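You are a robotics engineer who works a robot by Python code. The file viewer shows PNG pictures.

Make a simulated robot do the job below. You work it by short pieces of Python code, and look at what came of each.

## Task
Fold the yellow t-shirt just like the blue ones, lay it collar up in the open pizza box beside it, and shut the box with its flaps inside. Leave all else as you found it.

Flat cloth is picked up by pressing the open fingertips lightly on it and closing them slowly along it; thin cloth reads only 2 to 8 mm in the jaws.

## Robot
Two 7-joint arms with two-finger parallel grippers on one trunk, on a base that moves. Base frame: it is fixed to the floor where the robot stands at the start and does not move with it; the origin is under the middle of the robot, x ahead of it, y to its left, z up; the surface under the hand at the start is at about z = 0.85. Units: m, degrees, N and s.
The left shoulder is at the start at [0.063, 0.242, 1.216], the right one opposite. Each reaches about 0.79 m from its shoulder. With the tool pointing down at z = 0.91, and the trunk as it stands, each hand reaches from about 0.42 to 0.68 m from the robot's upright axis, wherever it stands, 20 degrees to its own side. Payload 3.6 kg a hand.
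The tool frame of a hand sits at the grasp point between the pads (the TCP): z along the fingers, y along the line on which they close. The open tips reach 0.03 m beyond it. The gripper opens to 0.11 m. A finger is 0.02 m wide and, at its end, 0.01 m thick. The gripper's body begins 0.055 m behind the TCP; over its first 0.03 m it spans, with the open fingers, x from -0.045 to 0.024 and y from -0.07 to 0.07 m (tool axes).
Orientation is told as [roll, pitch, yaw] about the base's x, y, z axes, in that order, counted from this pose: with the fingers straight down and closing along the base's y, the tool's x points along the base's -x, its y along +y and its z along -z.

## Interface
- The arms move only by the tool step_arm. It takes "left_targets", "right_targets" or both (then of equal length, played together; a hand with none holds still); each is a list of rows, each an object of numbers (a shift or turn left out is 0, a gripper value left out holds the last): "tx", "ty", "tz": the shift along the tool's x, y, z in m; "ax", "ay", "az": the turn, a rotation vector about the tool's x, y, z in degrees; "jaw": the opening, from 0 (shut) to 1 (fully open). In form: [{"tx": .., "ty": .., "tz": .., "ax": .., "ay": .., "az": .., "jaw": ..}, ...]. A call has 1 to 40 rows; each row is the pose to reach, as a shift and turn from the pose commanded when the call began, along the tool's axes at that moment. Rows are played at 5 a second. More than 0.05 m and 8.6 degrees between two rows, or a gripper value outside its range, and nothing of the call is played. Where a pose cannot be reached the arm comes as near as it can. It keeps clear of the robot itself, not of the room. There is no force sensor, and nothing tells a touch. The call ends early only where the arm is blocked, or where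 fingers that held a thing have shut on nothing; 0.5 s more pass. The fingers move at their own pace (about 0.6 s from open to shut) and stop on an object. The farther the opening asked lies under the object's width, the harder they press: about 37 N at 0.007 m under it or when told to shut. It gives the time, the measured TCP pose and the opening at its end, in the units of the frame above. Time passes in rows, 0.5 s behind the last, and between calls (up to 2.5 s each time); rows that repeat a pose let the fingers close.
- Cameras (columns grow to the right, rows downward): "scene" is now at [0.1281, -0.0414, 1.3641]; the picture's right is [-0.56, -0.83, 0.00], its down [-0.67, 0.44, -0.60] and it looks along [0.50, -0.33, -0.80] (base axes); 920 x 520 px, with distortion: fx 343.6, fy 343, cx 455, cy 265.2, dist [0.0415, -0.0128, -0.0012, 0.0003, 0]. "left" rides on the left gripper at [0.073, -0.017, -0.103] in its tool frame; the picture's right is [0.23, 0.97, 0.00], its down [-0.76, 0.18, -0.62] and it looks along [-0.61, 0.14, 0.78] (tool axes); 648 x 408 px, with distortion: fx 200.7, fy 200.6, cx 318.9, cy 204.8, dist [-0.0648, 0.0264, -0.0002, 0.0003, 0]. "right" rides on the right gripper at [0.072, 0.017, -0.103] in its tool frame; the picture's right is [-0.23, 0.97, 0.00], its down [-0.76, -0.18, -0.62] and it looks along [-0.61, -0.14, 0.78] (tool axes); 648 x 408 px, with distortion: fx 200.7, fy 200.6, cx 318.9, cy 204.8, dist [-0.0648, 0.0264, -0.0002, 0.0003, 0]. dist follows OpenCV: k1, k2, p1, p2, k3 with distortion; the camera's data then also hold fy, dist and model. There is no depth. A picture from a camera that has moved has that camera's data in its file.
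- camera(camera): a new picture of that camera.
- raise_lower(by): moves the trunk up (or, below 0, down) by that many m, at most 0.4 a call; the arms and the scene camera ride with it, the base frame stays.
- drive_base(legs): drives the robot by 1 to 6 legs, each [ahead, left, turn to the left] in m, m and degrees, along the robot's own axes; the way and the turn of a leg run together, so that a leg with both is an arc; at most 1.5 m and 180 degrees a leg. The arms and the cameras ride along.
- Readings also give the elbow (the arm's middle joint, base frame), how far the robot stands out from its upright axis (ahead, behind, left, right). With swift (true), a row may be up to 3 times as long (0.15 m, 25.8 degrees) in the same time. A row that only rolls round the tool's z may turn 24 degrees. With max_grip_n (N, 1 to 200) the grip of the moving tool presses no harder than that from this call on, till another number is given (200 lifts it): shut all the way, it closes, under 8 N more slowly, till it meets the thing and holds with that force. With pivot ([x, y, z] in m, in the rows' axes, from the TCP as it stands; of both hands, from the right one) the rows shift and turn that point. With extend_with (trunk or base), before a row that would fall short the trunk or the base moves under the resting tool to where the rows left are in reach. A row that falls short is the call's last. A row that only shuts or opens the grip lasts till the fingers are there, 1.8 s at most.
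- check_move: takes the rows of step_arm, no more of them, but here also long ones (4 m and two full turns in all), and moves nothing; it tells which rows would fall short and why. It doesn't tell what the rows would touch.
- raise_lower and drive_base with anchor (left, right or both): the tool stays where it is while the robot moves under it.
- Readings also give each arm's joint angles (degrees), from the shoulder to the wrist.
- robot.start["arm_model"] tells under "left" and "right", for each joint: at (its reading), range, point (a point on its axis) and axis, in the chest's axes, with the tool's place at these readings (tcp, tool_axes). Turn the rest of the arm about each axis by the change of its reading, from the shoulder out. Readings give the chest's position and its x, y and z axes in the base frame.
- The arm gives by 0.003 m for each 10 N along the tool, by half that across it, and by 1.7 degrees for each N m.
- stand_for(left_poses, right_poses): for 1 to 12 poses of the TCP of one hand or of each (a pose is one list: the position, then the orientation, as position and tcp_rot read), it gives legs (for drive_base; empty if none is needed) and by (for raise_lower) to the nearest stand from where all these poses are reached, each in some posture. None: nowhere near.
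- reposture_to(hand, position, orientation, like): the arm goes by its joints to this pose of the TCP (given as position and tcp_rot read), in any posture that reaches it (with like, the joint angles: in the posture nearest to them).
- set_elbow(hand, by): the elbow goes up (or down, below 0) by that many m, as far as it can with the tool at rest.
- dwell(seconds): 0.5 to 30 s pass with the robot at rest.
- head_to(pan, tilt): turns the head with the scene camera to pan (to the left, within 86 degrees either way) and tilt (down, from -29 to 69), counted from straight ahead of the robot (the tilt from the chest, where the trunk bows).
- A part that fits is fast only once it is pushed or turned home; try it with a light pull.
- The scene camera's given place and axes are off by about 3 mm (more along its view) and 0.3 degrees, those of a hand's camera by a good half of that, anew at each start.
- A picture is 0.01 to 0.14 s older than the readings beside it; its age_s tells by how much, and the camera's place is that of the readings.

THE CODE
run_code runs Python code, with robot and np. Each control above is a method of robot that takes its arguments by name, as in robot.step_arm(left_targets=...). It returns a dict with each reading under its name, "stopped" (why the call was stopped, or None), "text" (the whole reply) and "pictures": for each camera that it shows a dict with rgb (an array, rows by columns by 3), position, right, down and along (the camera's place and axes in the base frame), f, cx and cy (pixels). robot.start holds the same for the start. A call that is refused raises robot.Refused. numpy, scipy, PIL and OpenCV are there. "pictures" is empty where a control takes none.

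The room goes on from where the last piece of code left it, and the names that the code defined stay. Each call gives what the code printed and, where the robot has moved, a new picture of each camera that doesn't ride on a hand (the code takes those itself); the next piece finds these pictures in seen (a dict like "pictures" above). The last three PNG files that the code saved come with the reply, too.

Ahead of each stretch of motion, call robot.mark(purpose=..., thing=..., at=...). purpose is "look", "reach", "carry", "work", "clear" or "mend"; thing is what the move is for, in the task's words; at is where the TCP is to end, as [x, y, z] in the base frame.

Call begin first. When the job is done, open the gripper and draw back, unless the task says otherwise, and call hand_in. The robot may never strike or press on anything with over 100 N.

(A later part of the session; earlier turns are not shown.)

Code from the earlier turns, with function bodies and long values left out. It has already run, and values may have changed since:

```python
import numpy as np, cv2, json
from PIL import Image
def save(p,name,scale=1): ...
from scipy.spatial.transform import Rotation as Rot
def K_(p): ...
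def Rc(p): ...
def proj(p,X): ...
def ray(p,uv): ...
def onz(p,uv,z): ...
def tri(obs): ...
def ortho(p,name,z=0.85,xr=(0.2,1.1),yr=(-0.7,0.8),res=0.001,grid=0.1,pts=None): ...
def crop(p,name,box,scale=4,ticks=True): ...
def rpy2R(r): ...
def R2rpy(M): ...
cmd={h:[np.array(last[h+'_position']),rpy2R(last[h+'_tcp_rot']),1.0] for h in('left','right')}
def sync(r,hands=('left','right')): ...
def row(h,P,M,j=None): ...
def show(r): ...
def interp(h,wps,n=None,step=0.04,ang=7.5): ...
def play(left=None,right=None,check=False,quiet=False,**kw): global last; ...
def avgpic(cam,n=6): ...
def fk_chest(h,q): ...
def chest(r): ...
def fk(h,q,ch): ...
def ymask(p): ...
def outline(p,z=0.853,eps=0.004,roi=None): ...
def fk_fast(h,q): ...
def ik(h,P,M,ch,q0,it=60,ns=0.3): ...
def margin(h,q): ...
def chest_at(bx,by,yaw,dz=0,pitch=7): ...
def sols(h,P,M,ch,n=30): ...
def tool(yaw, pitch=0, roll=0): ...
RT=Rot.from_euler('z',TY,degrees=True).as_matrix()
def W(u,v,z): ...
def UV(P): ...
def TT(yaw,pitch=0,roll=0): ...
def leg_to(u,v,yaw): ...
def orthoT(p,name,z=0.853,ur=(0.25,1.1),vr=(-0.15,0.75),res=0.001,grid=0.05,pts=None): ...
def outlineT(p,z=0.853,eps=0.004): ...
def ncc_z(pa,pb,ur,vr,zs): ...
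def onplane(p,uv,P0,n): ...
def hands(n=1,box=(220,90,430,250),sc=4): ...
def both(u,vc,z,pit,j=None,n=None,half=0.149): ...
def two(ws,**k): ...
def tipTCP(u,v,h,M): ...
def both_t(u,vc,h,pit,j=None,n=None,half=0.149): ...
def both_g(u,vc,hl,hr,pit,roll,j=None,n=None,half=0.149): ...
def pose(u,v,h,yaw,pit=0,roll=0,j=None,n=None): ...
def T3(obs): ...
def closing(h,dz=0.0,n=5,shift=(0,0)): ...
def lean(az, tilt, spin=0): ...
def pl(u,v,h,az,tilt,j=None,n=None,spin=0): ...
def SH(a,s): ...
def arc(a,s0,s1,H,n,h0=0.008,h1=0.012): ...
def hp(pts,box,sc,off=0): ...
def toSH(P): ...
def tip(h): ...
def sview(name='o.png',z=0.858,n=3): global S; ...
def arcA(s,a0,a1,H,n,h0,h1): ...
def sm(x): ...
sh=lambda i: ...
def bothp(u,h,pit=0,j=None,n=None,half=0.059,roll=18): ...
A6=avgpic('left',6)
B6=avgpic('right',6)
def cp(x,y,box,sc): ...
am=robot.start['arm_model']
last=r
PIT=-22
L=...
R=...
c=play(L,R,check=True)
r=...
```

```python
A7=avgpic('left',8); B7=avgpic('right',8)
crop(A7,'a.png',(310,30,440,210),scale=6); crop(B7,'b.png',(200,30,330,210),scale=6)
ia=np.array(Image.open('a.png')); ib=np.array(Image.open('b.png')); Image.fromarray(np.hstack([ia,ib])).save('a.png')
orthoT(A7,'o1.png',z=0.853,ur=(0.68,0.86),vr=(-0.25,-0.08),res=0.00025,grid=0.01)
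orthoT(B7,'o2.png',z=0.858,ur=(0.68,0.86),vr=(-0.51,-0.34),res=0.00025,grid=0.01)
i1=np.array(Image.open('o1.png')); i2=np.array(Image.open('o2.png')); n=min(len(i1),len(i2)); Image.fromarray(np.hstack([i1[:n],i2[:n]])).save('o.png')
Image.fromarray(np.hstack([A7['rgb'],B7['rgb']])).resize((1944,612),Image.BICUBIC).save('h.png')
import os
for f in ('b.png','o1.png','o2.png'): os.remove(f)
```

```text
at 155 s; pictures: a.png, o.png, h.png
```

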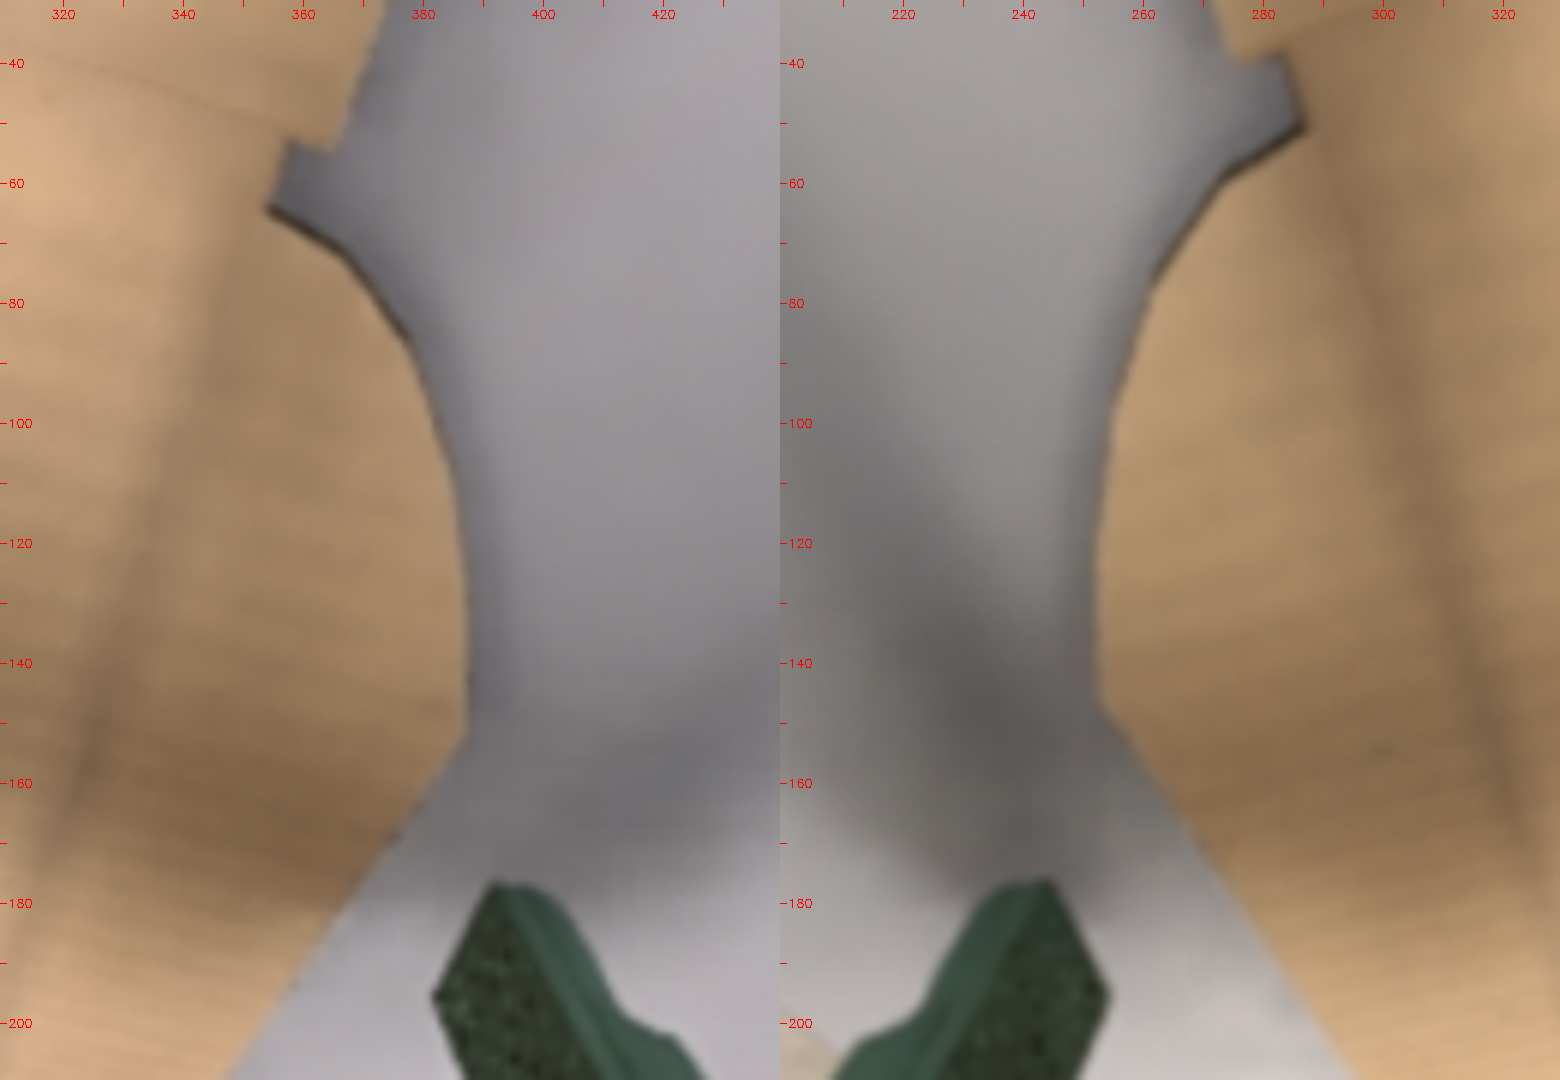

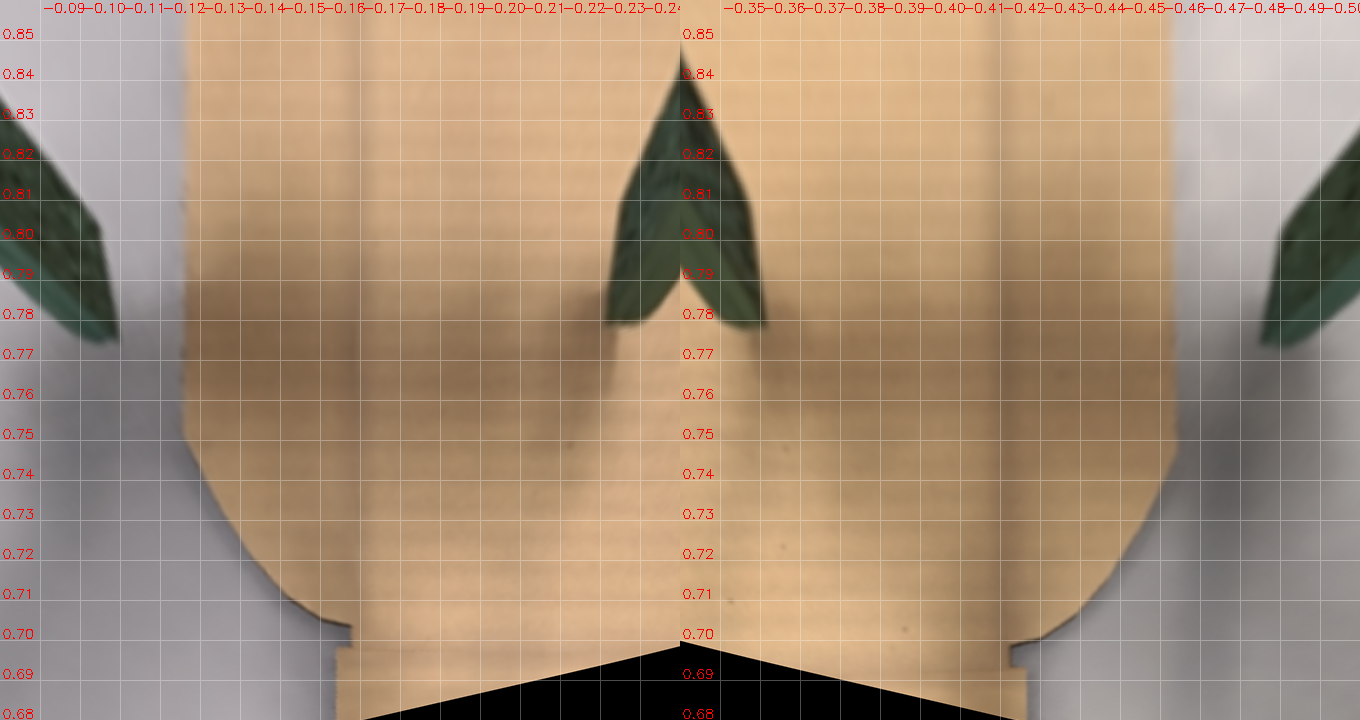

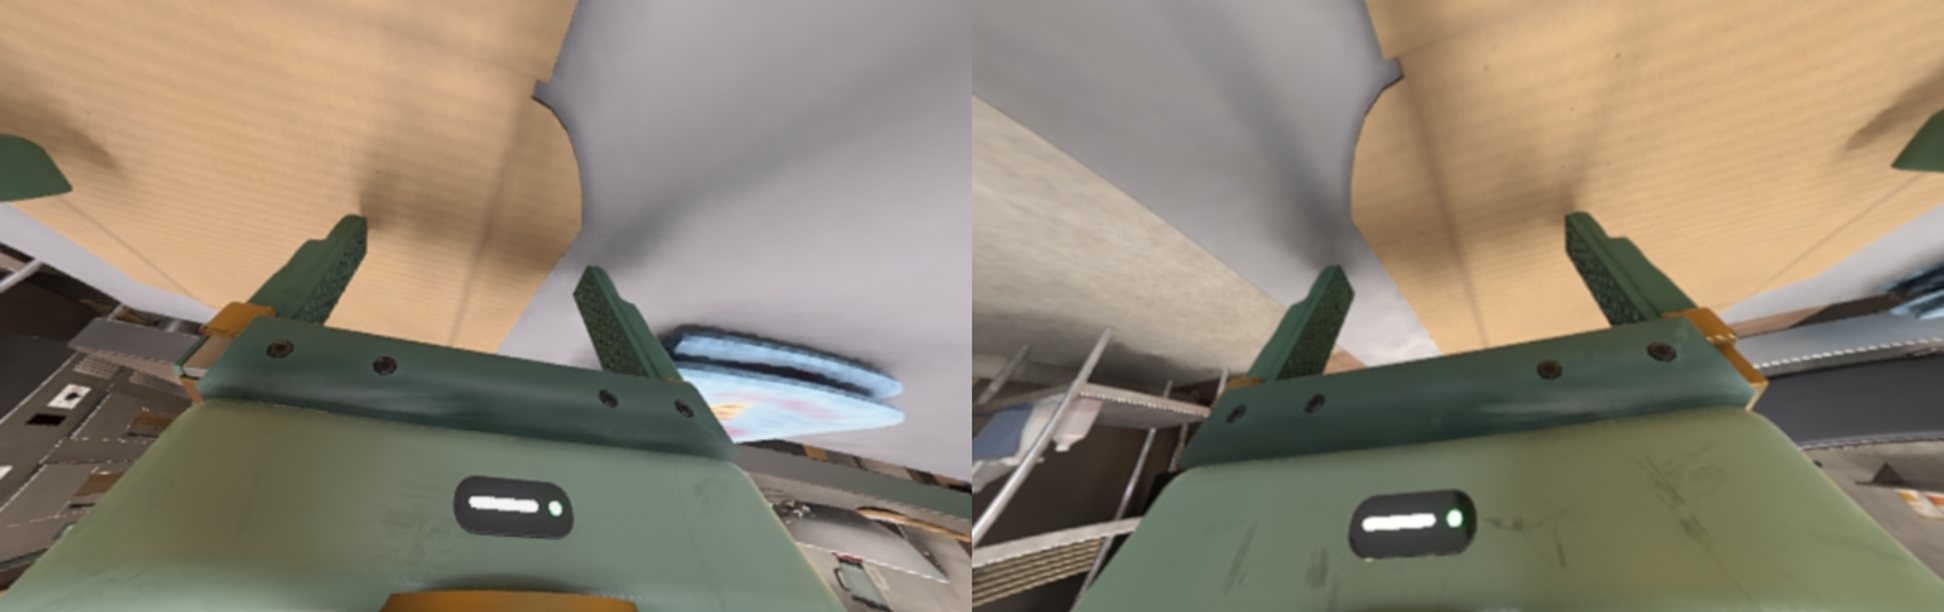

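```python
def flaps(hl,hr,j=None,n=None,pit=-22,roll=3,u=0.785,dv=0.0):
    return pose(u,-0.169-dv,hl,0,pit,-roll,j,n),pose(u-0.005,-0.421+dv,hr,0,pit,roll,j,n)
L,R=two([flaps(0.009,0.013,0.90,1),flaps(0.0042,0.0082,0.88,2)])
robot.mark(purpose='reach',thing='side flaps of the pizza box lid',at=[float(x) for x in L[-1][0]])
r=play(L,R)
def corner(h,r,side):
    P=np.array(r[h+'_position']); M=rpy2R(r[h+'_tcp_rot']); w=r[h+'_grip_width']
    return UV(P+M@np.array([0.01,side*w/2,0.03])).round(4)
print(corner('left',r,1),corner('left',r,-1),corner('right',r,-1),corner('right',r,1))
A8=avgpic('left',6); B8=avgpic('right',6)
def pair(a,b,ba,bb,sc,name='h.png'):
    crop(a,'_a.png',ba,scale=sc); crop(b,'_b.png',bb,scale=sc)
    Image.fromarray(np.hstack([np.array(Image.open('_a.png')),np.array(Image.open('_b.png'))])).save(name); os.remove('_a.png'); os.remove('_b.png')
pair(A8,B8,(310,110,440,240),(200,110,330,240),6)
```

```text
t 156.4 stopped None
  left [0.7588, -0.2269, 0.8857] [-2.6, -22.0, -4.6] w 0.0978 q [68.2, 13.6, -67.2, 52.4, 70.1, -77.6, 59.3] elb [0.452, -0.049, 1.101]
  right [0.7332, -0.4811, 0.8892] [3.3, -22.0, -4.6] w 0.0975 q [74.7, 13.4, -82.3, 52.6, 78.9, -71.4, 62.7] elb [0.4141, -0.623, 1.127]
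  base [0.0877, -0.3066, -4.9] chest [0.1296, -0.311, 1.2378] [0.9906, -0.0866, -0.1056] trunk [-0.35, 0.413] out [0.68, 0.31, 0.36, 0.36]
  err left [0.5 0.7 0.7] mm 0.4 deg
  err right [-0.1  0.5  0.2] mm 0.3 deg
[ 0.7771 -0.1192  0.8521] [ 0.7753 -0.2169  0.8562] [ 0.7716 -0.469   0.8551] [ 0.7697 -0.3717  0.8603]
at 156 s; pictures: scene, h.png
```

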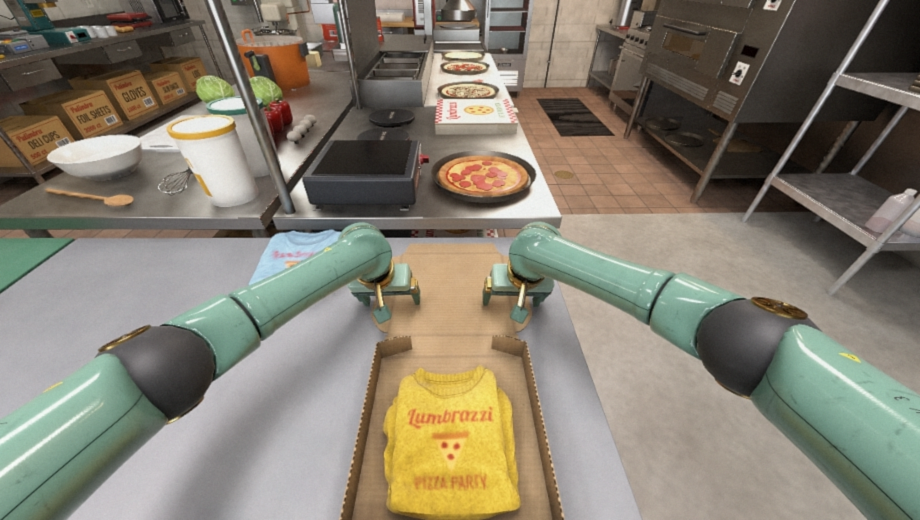

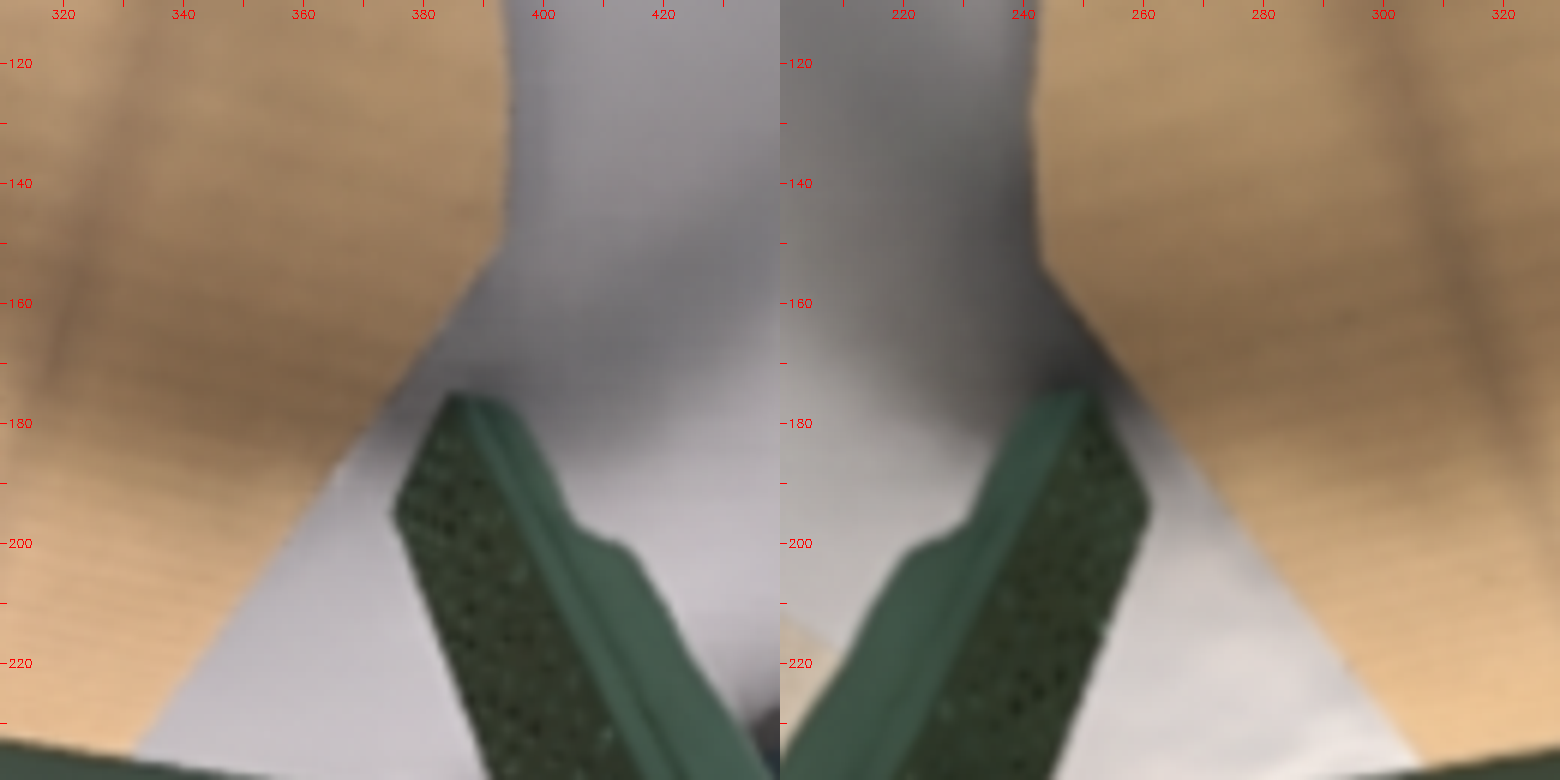

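```python
pair(A8,B8,(330,20,420,170),(220,20,310,170),7)
for i in range(3):
    r=robot.camera(camera='left'); print([k for k in r if k!='pictures'][:6], r.get('left_position'), r.get('right_position'))
for h,p,s in (('left',A8,1),('right',B8,-1)):
    P=np.array(last[h+'_position']); M=rpy2R(last[h+'_tcp_rot']); w=last[h+'_grip_width']
    print(h,proj(p,[P+M@np.array([x,s*w/2,0.03]) for x in (0.01,-0.01)]).round(1))
```

```text
['stopped', 'text', 'taken'] None None
['stopped', 'text', 'taken'] None None
['stopped', 'text', 'taken'] None None
left [[384.4 174.2]
 [374.2 195. ]]
right [[253.8 174.6]
 [264.  195.3]]
at 156 s; pictures: h.png
```

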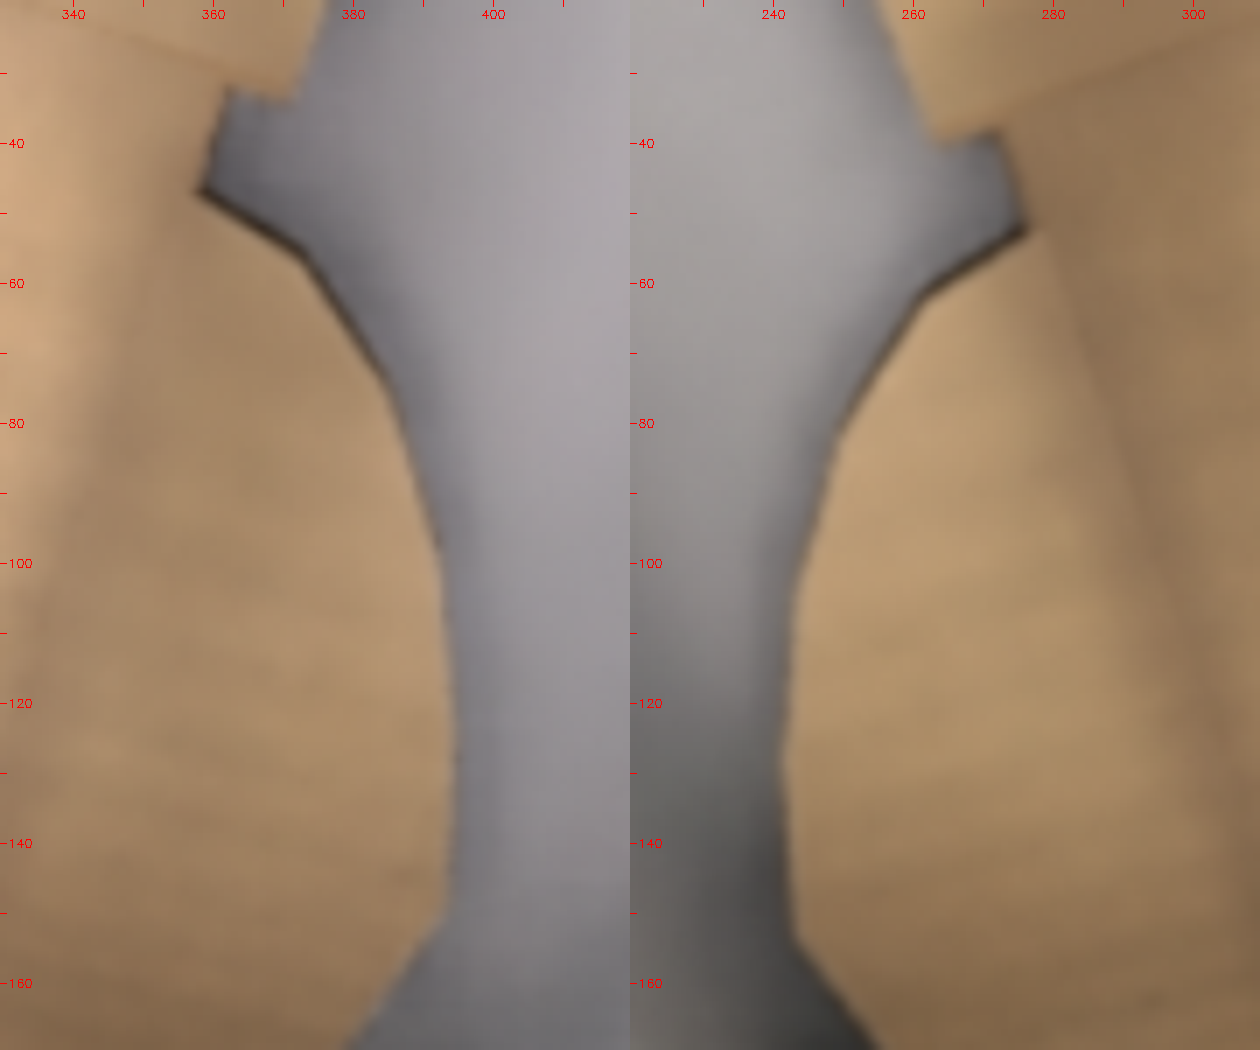

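```python
b8a=(330,20); b8b=(220,20)
LN8=cp(200,193,b8a,7); LC8=cp(446,918,b8a,7); LK8=cp(293,101,b8a,7)
RN8=cp(1028-630,233,b8b,7); RC8=cp(795-630,937,b8b,7); RK8=cp(942-630,150,b8b,7)
LN7=cp(267,211,(310,30),6); LC7=cp(467,735,(310,30),6); LK7=cp(335,153,(310,30),6)
RN7=cp(1305-780,131,(200,30),6); RC7=cp(1099-780,702,(200,30),6); RK7=cp(1238-780,65,(200,30),6)
LC6=cp(422,192,(400,110),7); RC6=cp(648,205,(90,110),7)
print('L corner',T3([(A6,LC6),(A7,LC7),(A8,LC8)])); print('R corner',T3([(B6,RC6),(B7,RC7),(B8,RC8)]))
print('L notch',T3([(A7,LN7),(A8,LN8)])); print('R notch',T3([(B7,RN7),(B8,RN8)]))
for z in (0.848,0.851,0.854,0.857):
    o=[]
    for p,k,c in ((A7,LK7,LC7),(A8,LK8,LC8),(B7,RK7,RC7),(B8,RK8,RC8)):
        X=onz(p,[k,c],z); o.append(np.linalg.norm(X[0]-X[1]))
    print(z,np.round(o,4))
```

```text
L corner (array([ 0.7507, -0.1263,  0.854 ]), [array([0.8, 0.1]), array([-0.3, -0.3]), array([ 0.2, -1.7])])
R corner (array([ 0.7454, -0.4632,  0.8588]), [array([-1.3,  0.2]), array([ 0. , -1.9]), array([ 0.1, -1. ])])
L notch (array([ 0.7052, -0.1672,  0.8494]), [array([0.2, 0.1]), array([-0.2, -0.1])])
R notch (array([ 0.6972, -0.4223,  0.8624]), [array([0. , 0.2]), array([-0. , -0.2])])
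0.848 [0.0687 0.0701 0.0724 0.072 ]
0.851 [0.067  0.0681 0.0706 0.0701]
0.854 [0.0652 0.0662 0.0688 0.0681]
0.857 [0.0634 0.0642 0.067  0.0661]
at 156 s; pictures: none, as the robot has not moved
```

```python
L,R=two([flaps(0.0020,0.0072,0.86,1),flaps(0.0018,0.0070,0.62,4)])
robot.mark(purpose='work',thing='side flaps of the pizza box lid',at=[float(x) for x in L[-1][0]])
r=play(L,R,max_grip_n=6)
print(corner('left',r,1),corner('left',r,-1),corner('right',r,-1),corner('right',r,1))
A9=avgpic('left',4); B9=avgpic('right',4)
pair(A9,B9,(300,110,430,240),(210,110,340,240),6)
```

```text
t 163.6 stopped None
  left [0.7589, -0.2226, 0.8844] [-1.7, -22.3, -4.5] w 0.0768 q [68.1, 13.8, -67.4, 52.5, 69.3, -77.8, 60.0] elb [0.4518, -0.0481, 1.101]
  right [0.7328, -0.4863, 0.8881] [2.6, -21.9, -4.6] w 0.072 q [74.7, 13.6, -82.3, 52.4, 78.8, -71.8, 62.7] elb [0.4128, -0.6239, 1.1261]
  base [0.0877, -0.3066, -4.9] chest [0.1291, -0.3112, 1.2377] [0.9907, -0.0866, -0.1052] trunk [-0.35, 0.413] out [0.68, 0.31, 0.36, 0.36]
  err left [0.6 5.  1.8] mm 1.3 deg
  err right [-0.5 -4.7  0.3] mm 0.5 deg
[ 0.7766 -0.1249  0.8518] [ 0.7757 -0.2016  0.8539] [ 0.7711 -0.4619  0.855 ] [ 0.7701 -0.39    0.8581]
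at 164 s; pictures: scene, h.png
```

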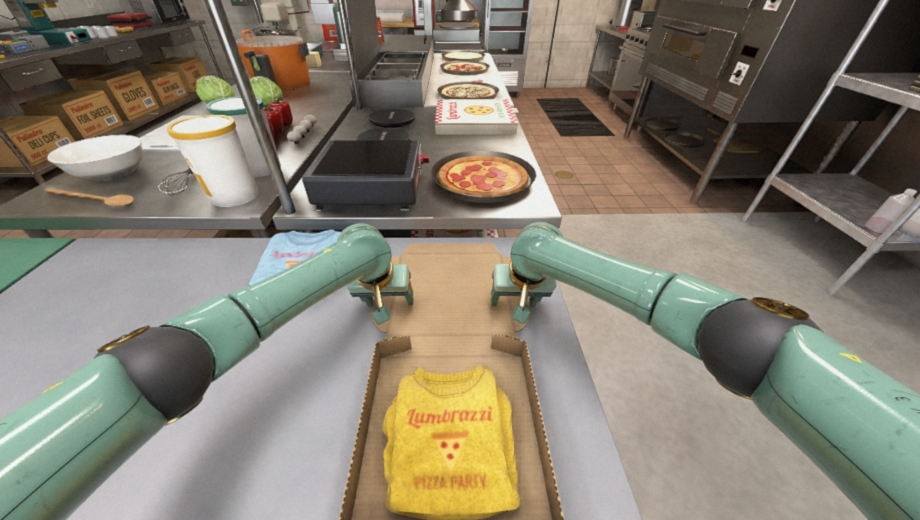

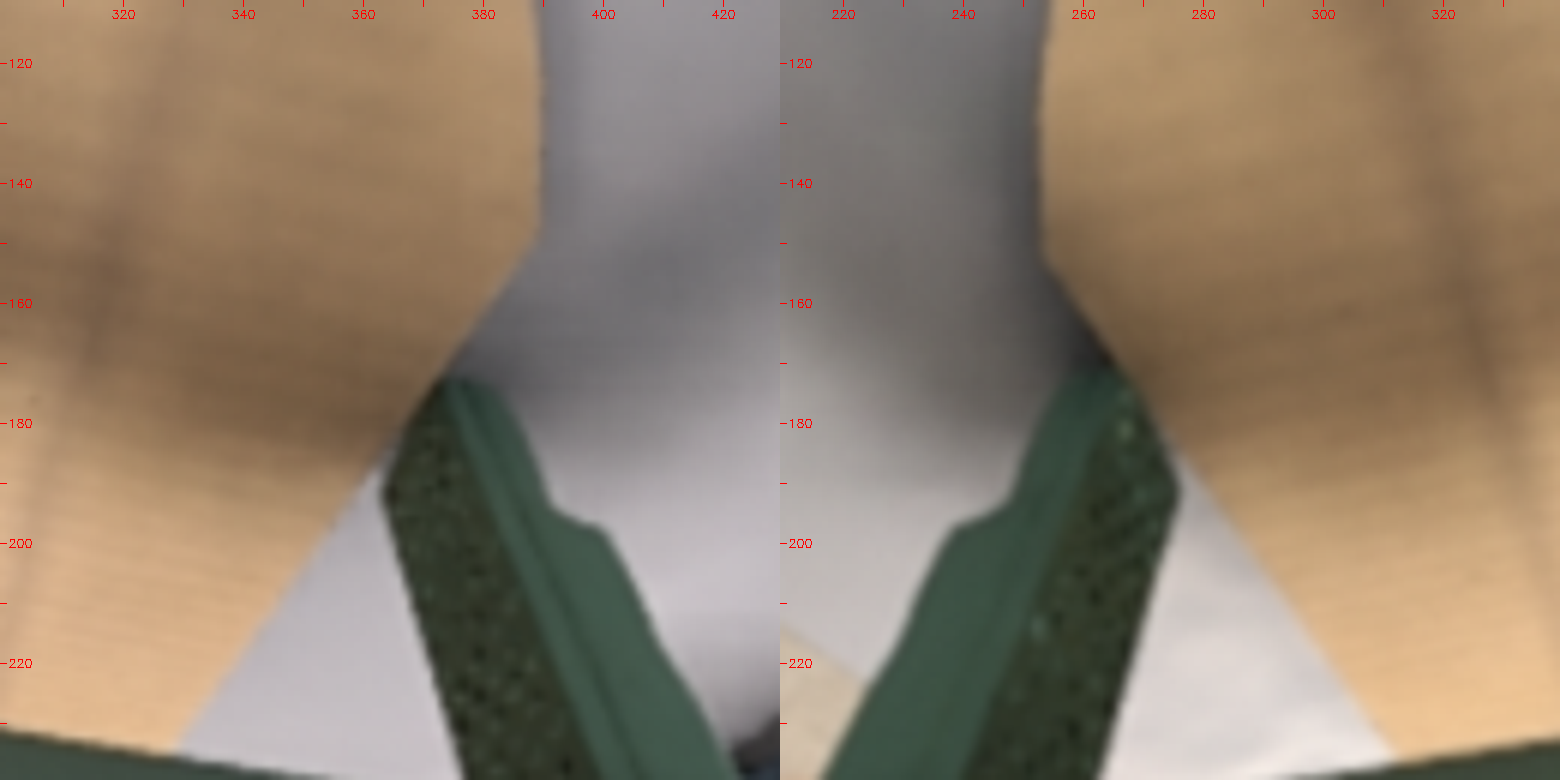

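```python
ws=[]
for dz,j in ((0.005,0.60),(0.011,0.56),(0.017,0.52),(0.022,0.47),(0.027,0.42),(0.031,0.36),(0.034,0.30),(0.036,0.25),(0.0365,0.2),(0.036,0.16)):
    ws.append(flaps(0.003+dz,0.0072+dz,j,1))
L,R=two(ws)
robot.mark(purpose='work',thing='side flaps of the pizza box lid',at=[float(x) for x in L[-1][0]])
r=play(L,R,max_grip_n=6)
print(corner('left',r,1),corner('left',r,-1),corner('right',r,-1),corner('right',r,1))
A10=avgpic('left',4); B10=avgpic('right',4)
pair(A10,B10,(200,10,460,270),(180,10,440,270),3)
S8=avgpic('scene',4); crop(S8,'c.png',(310,180,600,400),scale=5)
```

```text
t 175.4 stopped None
  left [0.7598, -0.2224, 0.9172] [-2.0, -22.0, -4.6] w 0.0768 q [70.0, 15.6, -65.8, 57.1, 72.4, -83.8, 62.7] elb [0.4559, -0.0392, 1.1119]
  right [0.7336, -0.4861, 0.922] [2.6, -21.8, -4.6] w 0.072 q [77.3, 15.6, -81.1, 57.2, 81.3, -77.2, 65.8] elb [0.416, -0.6349, 1.141]
  base [0.0877, -0.3066, -4.9] chest [0.1303, -0.3111, 1.2376] [0.9906, -0.0866, -0.1062] trunk [-0.35, 0.413] out [0.68, 0.31, 0.37, 0.37]
  err left [ 1.5  5.2 -2.6] mm 1.0 deg
  err right [ 0.3 -4.5 -2. ] mm 0.5 deg
[ 0.7774 -0.1248  0.8844] [ 0.7763 -0.2015  0.8869] [ 0.7719 -0.4617  0.8889] [ 0.7708 -0.3897  0.892 ]
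at 176 s; pictures: scene, h.png, c.png
```

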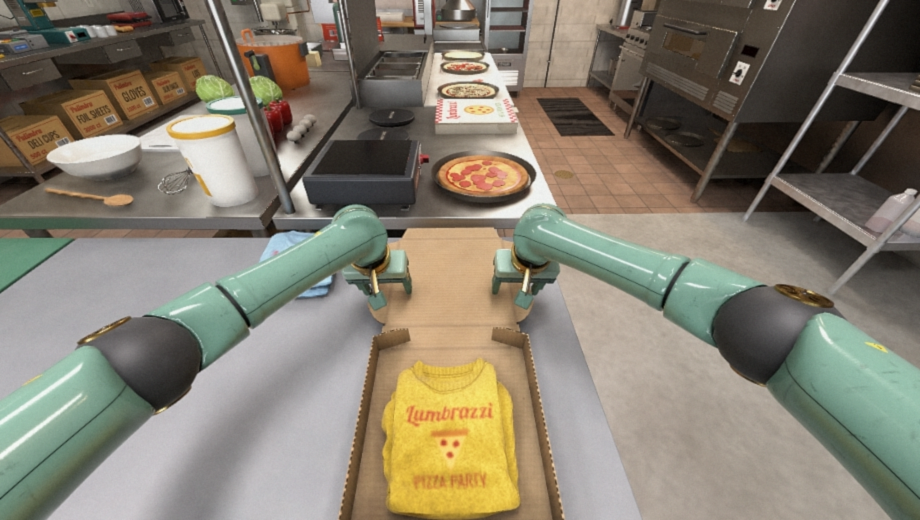

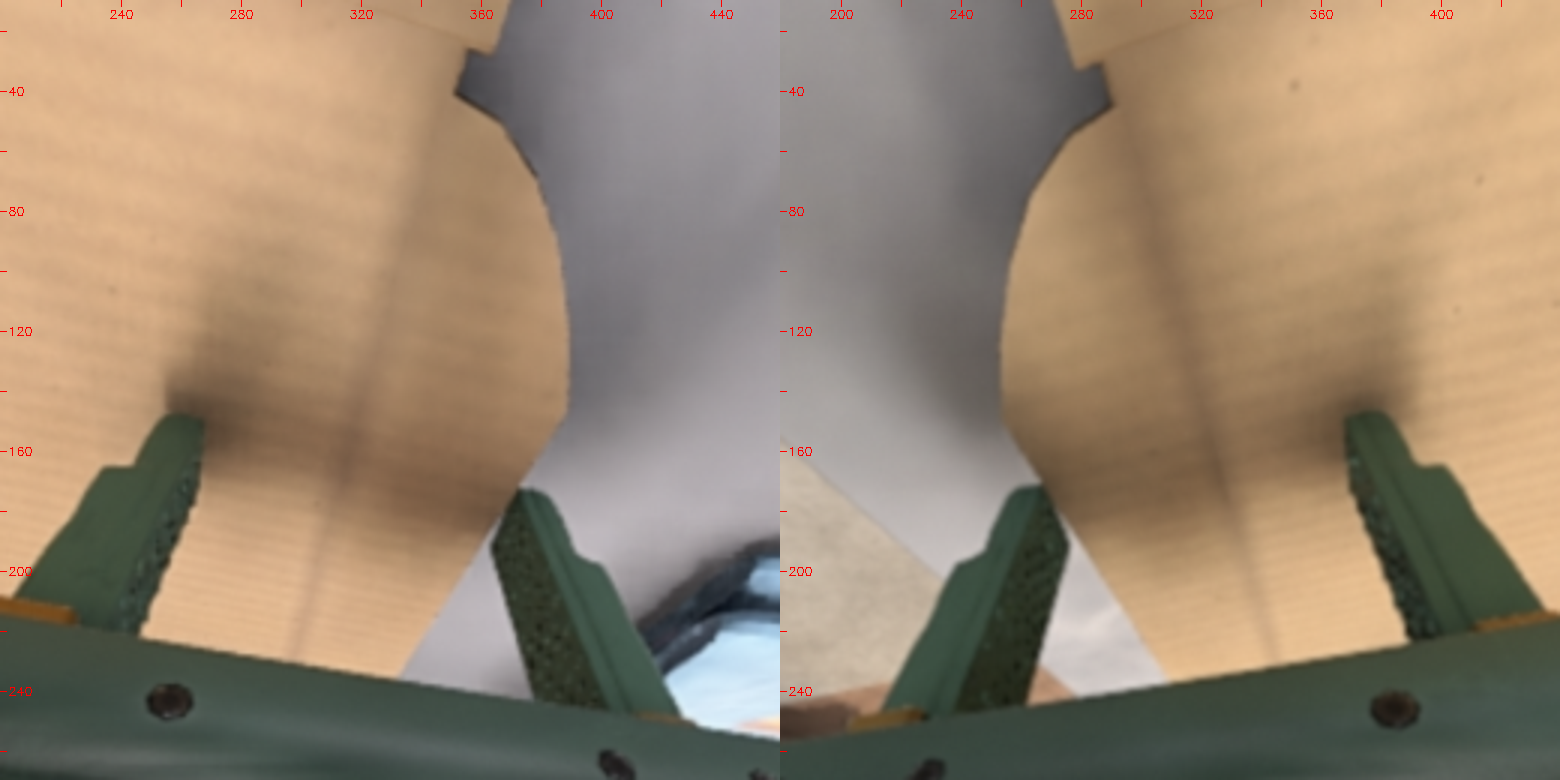

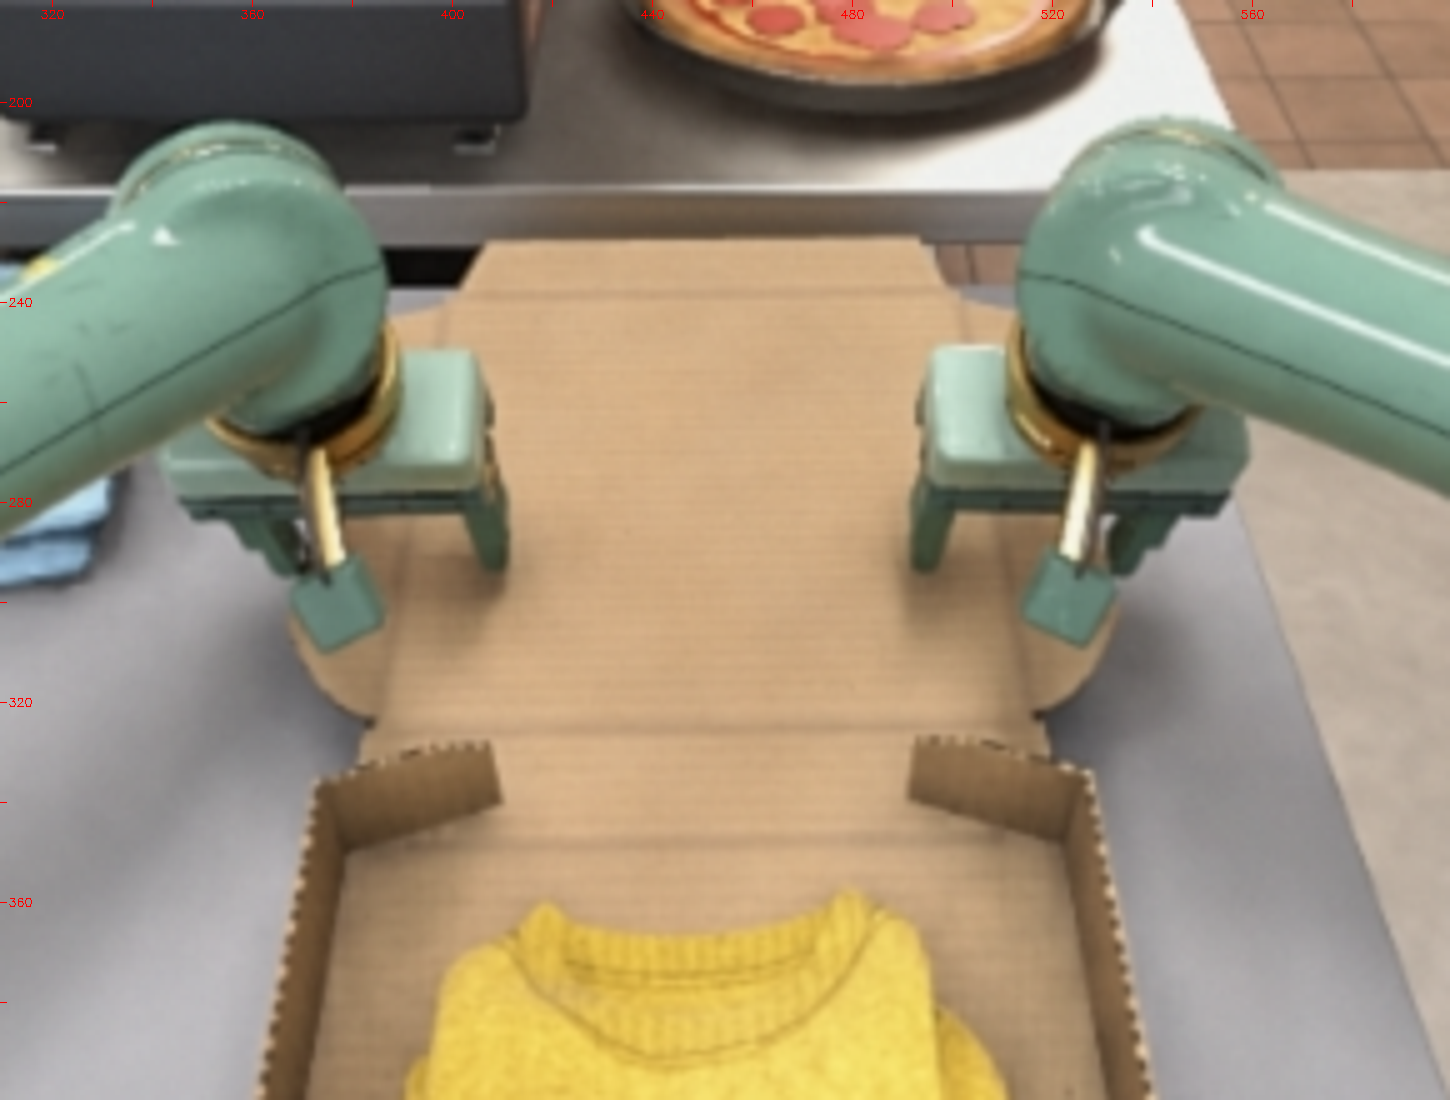

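```python
def rollabout(h,deg,w,n,dz=0.0,dv=0.0):
    P,M,j=cmd[h]; s=1 if h=='left' else -1
    Q=P+M@np.array([0.01,s*w/2,0.03]); ax=RT@np.array([1,0,0]); out=[]
    for i in range(1,n+1):
        Rr=Rot.from_rotvec(ax*np.radians(s*deg*i/n)).as_matrix()
        out.append((Q+Rr@(P-Q)+RT@np.array([0,-s*dv,dz])*i/n,Rr@M,j))
    return out
L=rollabout('left',12,0.0768,4); R=rollabout('right',12,0.072,4)
for h,T,w in (('left',L,0.0768),('right',R,0.072)):
    P,M,_=T[-1]; s=1 if h=='left' else -1
    print(h,UV(P+M@[0.01,s*w/2,0.03]).round(4),UV(P+M@[0.01,-s*w/2,0.03]).round(4),R2rpy(M))
c=play(L,R,check=True)
if 'every' in c['text']:
    robot.mark(purpose='work',thing='side flaps of the pizza box lid',at=[float(x) for x in L[-1][0]])
    r=play(L,R,max_grip_n=7)
    print(corner('left',r,1),corner('left',r,-1),corner('right',r,-1),corner('right',r,1))
    A10=avgpic('left',4); B10=avgpic('right',4)
    pair(A10,B10,(200,10,460,270),(180,10,440,270),3)
    S8=avgpic('scene',4); crop(S8,'c.png',(310,180,600,400),scale=5)
```

```text
left [ 0.7765 -0.1307  0.8864] [ 0.775  -0.2064  0.8741] [  9.91192521 -21.49503137  -9.30167438]
right [ 0.7714 -0.457   0.8907] [ 0.77   -0.3859  0.8792] [ -9.91192521 -21.49503137   0.30167438]
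every row is in reach
t 181.6 stopped None
  left [0.758, -0.2325, 0.909] [9.9, -21.3, -9.2] w 0.0306 q [71.8, 9.3, -70.3, 51.4, 67.5, -89.7, 66.2] elb [0.46, -0.0739, 1.1161]
  right [0.7338, -0.4751, 0.915] [-9.7, -21.5, 0.1] w 0.0273 q [79.5, 8.6, -87.4, 51.4, 78.7, -83.3, 70.2] elb [0.4261, -0.5971, 1.147]
  base [0.0877, -0.3066, -4.9] chest [0.1307, -0.3112, 1.2369] [0.9905, -0.0866, -0.1067] trunk [-0.35, 0.413] out [0.68, 0.31, 0.34, 0.33]
  err left [ 0.2  1.2 -2.4] mm 0.2 deg
  err right [ 0.1  0.3 -1.1] mm 0.2 deg
[ 0.776  -0.1522  0.8803] [ 0.7755 -0.1824  0.8754] [ 0.771  -0.4345  0.886 ] [ 0.7705 -0.4075  0.8817]
at 182 s; pictures: scene, h.png, c.png
```

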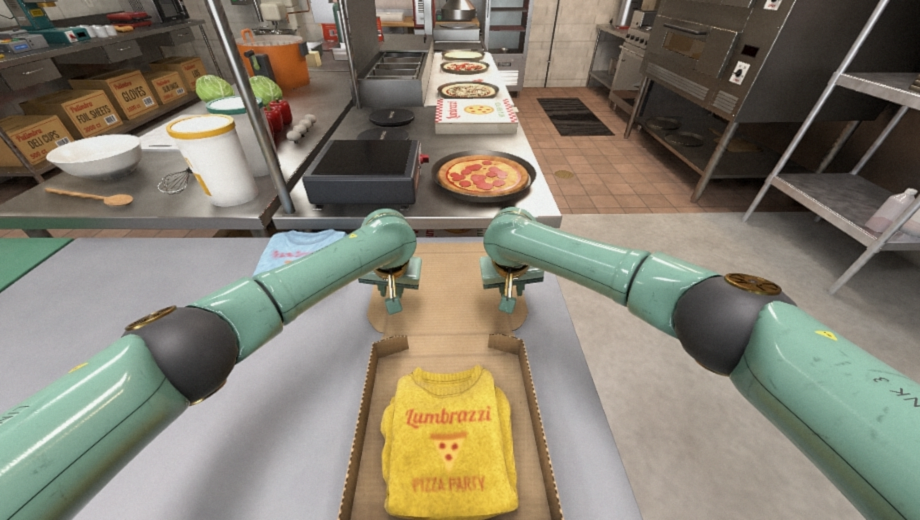

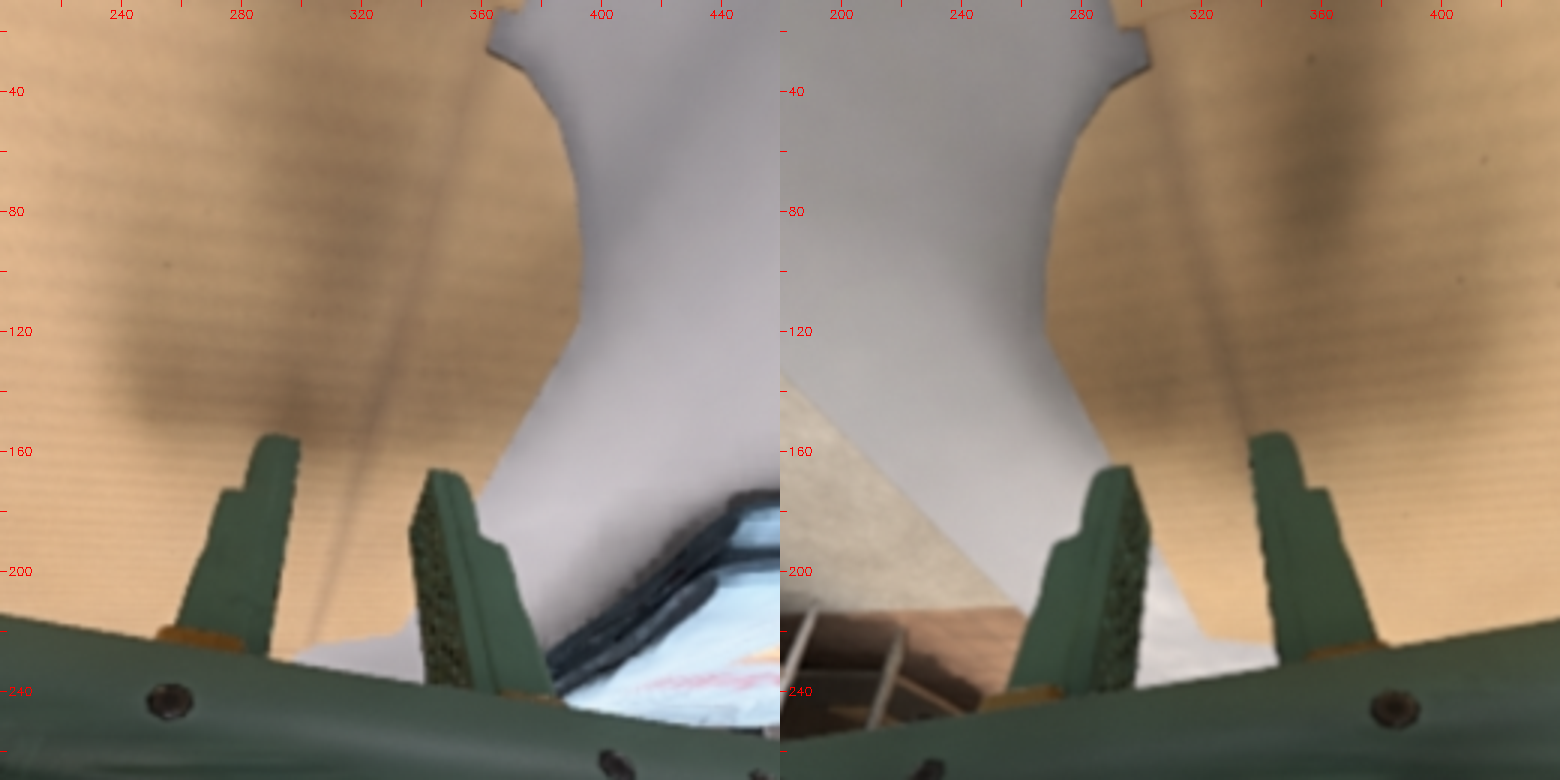

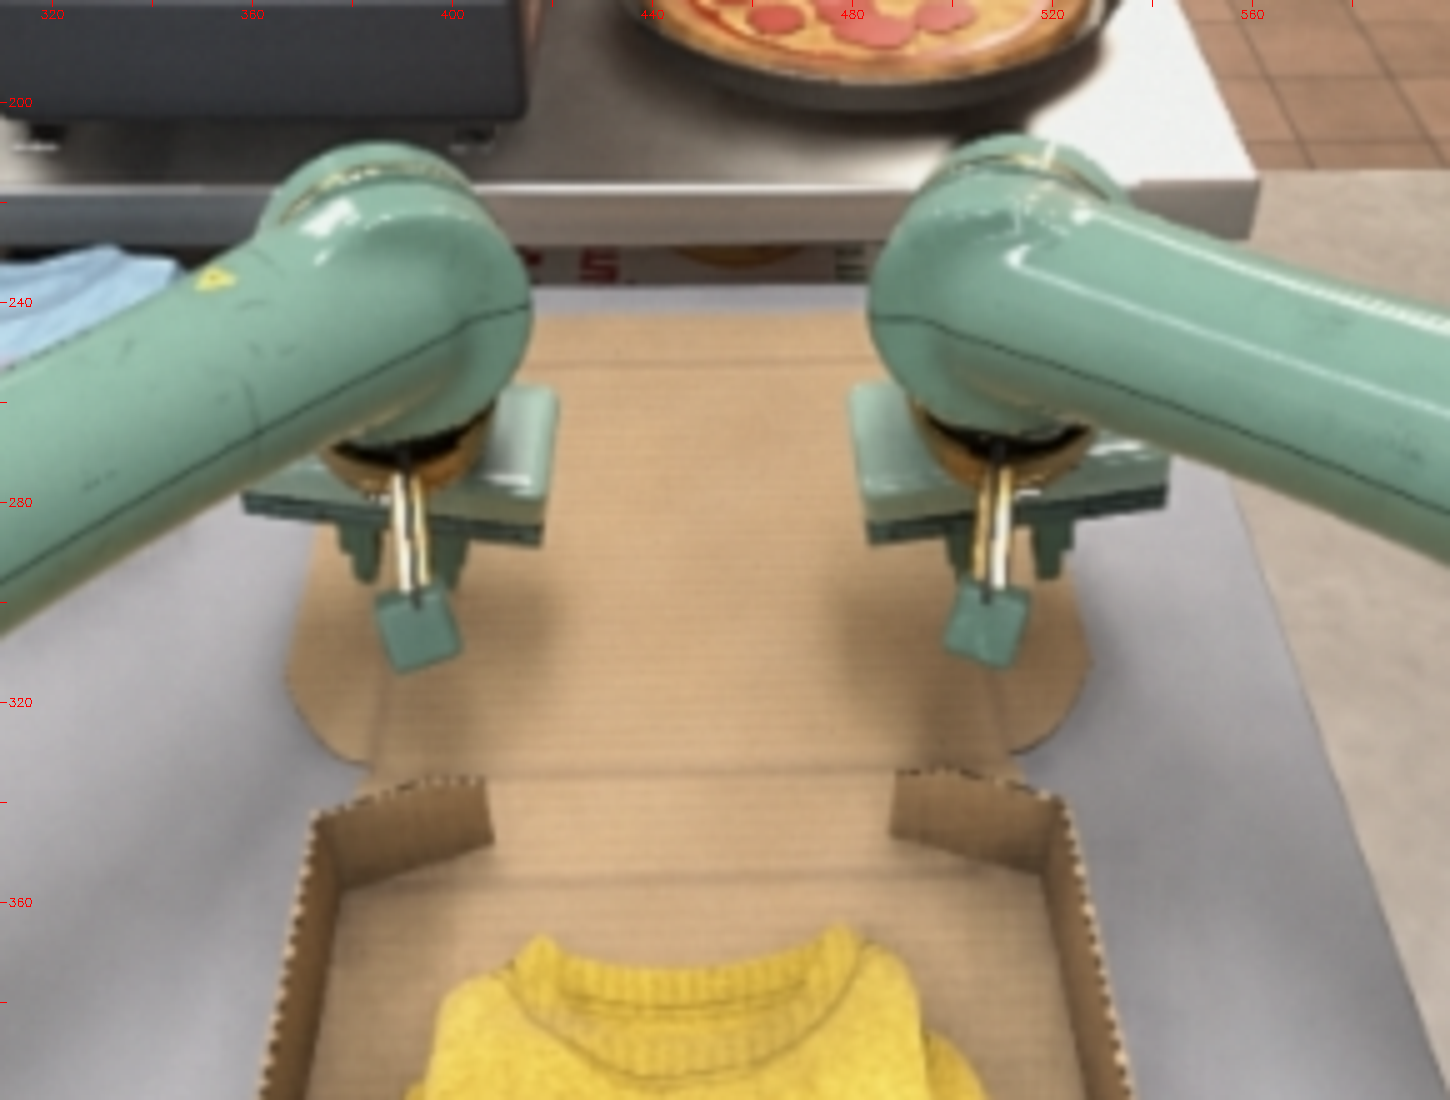

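```python
A10=avgpic('left',8); B10=avgpic('right',8); S8=avgpic('scene',8)
pair(A10,B10,(290,0,430,240),(220,0,360,240),5)
crop(S8,'c.png',(345,225,555,375),scale=7)
orthoT(A10,'o1.png',z=0.854,ur=(0.68,1.02),vr=(-0.25,-0.08),res=0.0004,grid=0.01)
orthoT(B10,'o2.png',z=0.859,ur=(0.68,1.02),vr=(-0.51,-0.34),res=0.0004,grid=0.01)
i1=np.array(Image.open('o1.png')); i2=np.array(Image.open('o2.png')); n=min(len(i1),len(i2)); Image.fromarray(np.hstack([i1[:n],i2[:n]])).save('o.png')
for f in ('o1.png','o2.png'): os.remove(f)
```

```text
at 182 s; pictures: h.png, c.png, o.png
```

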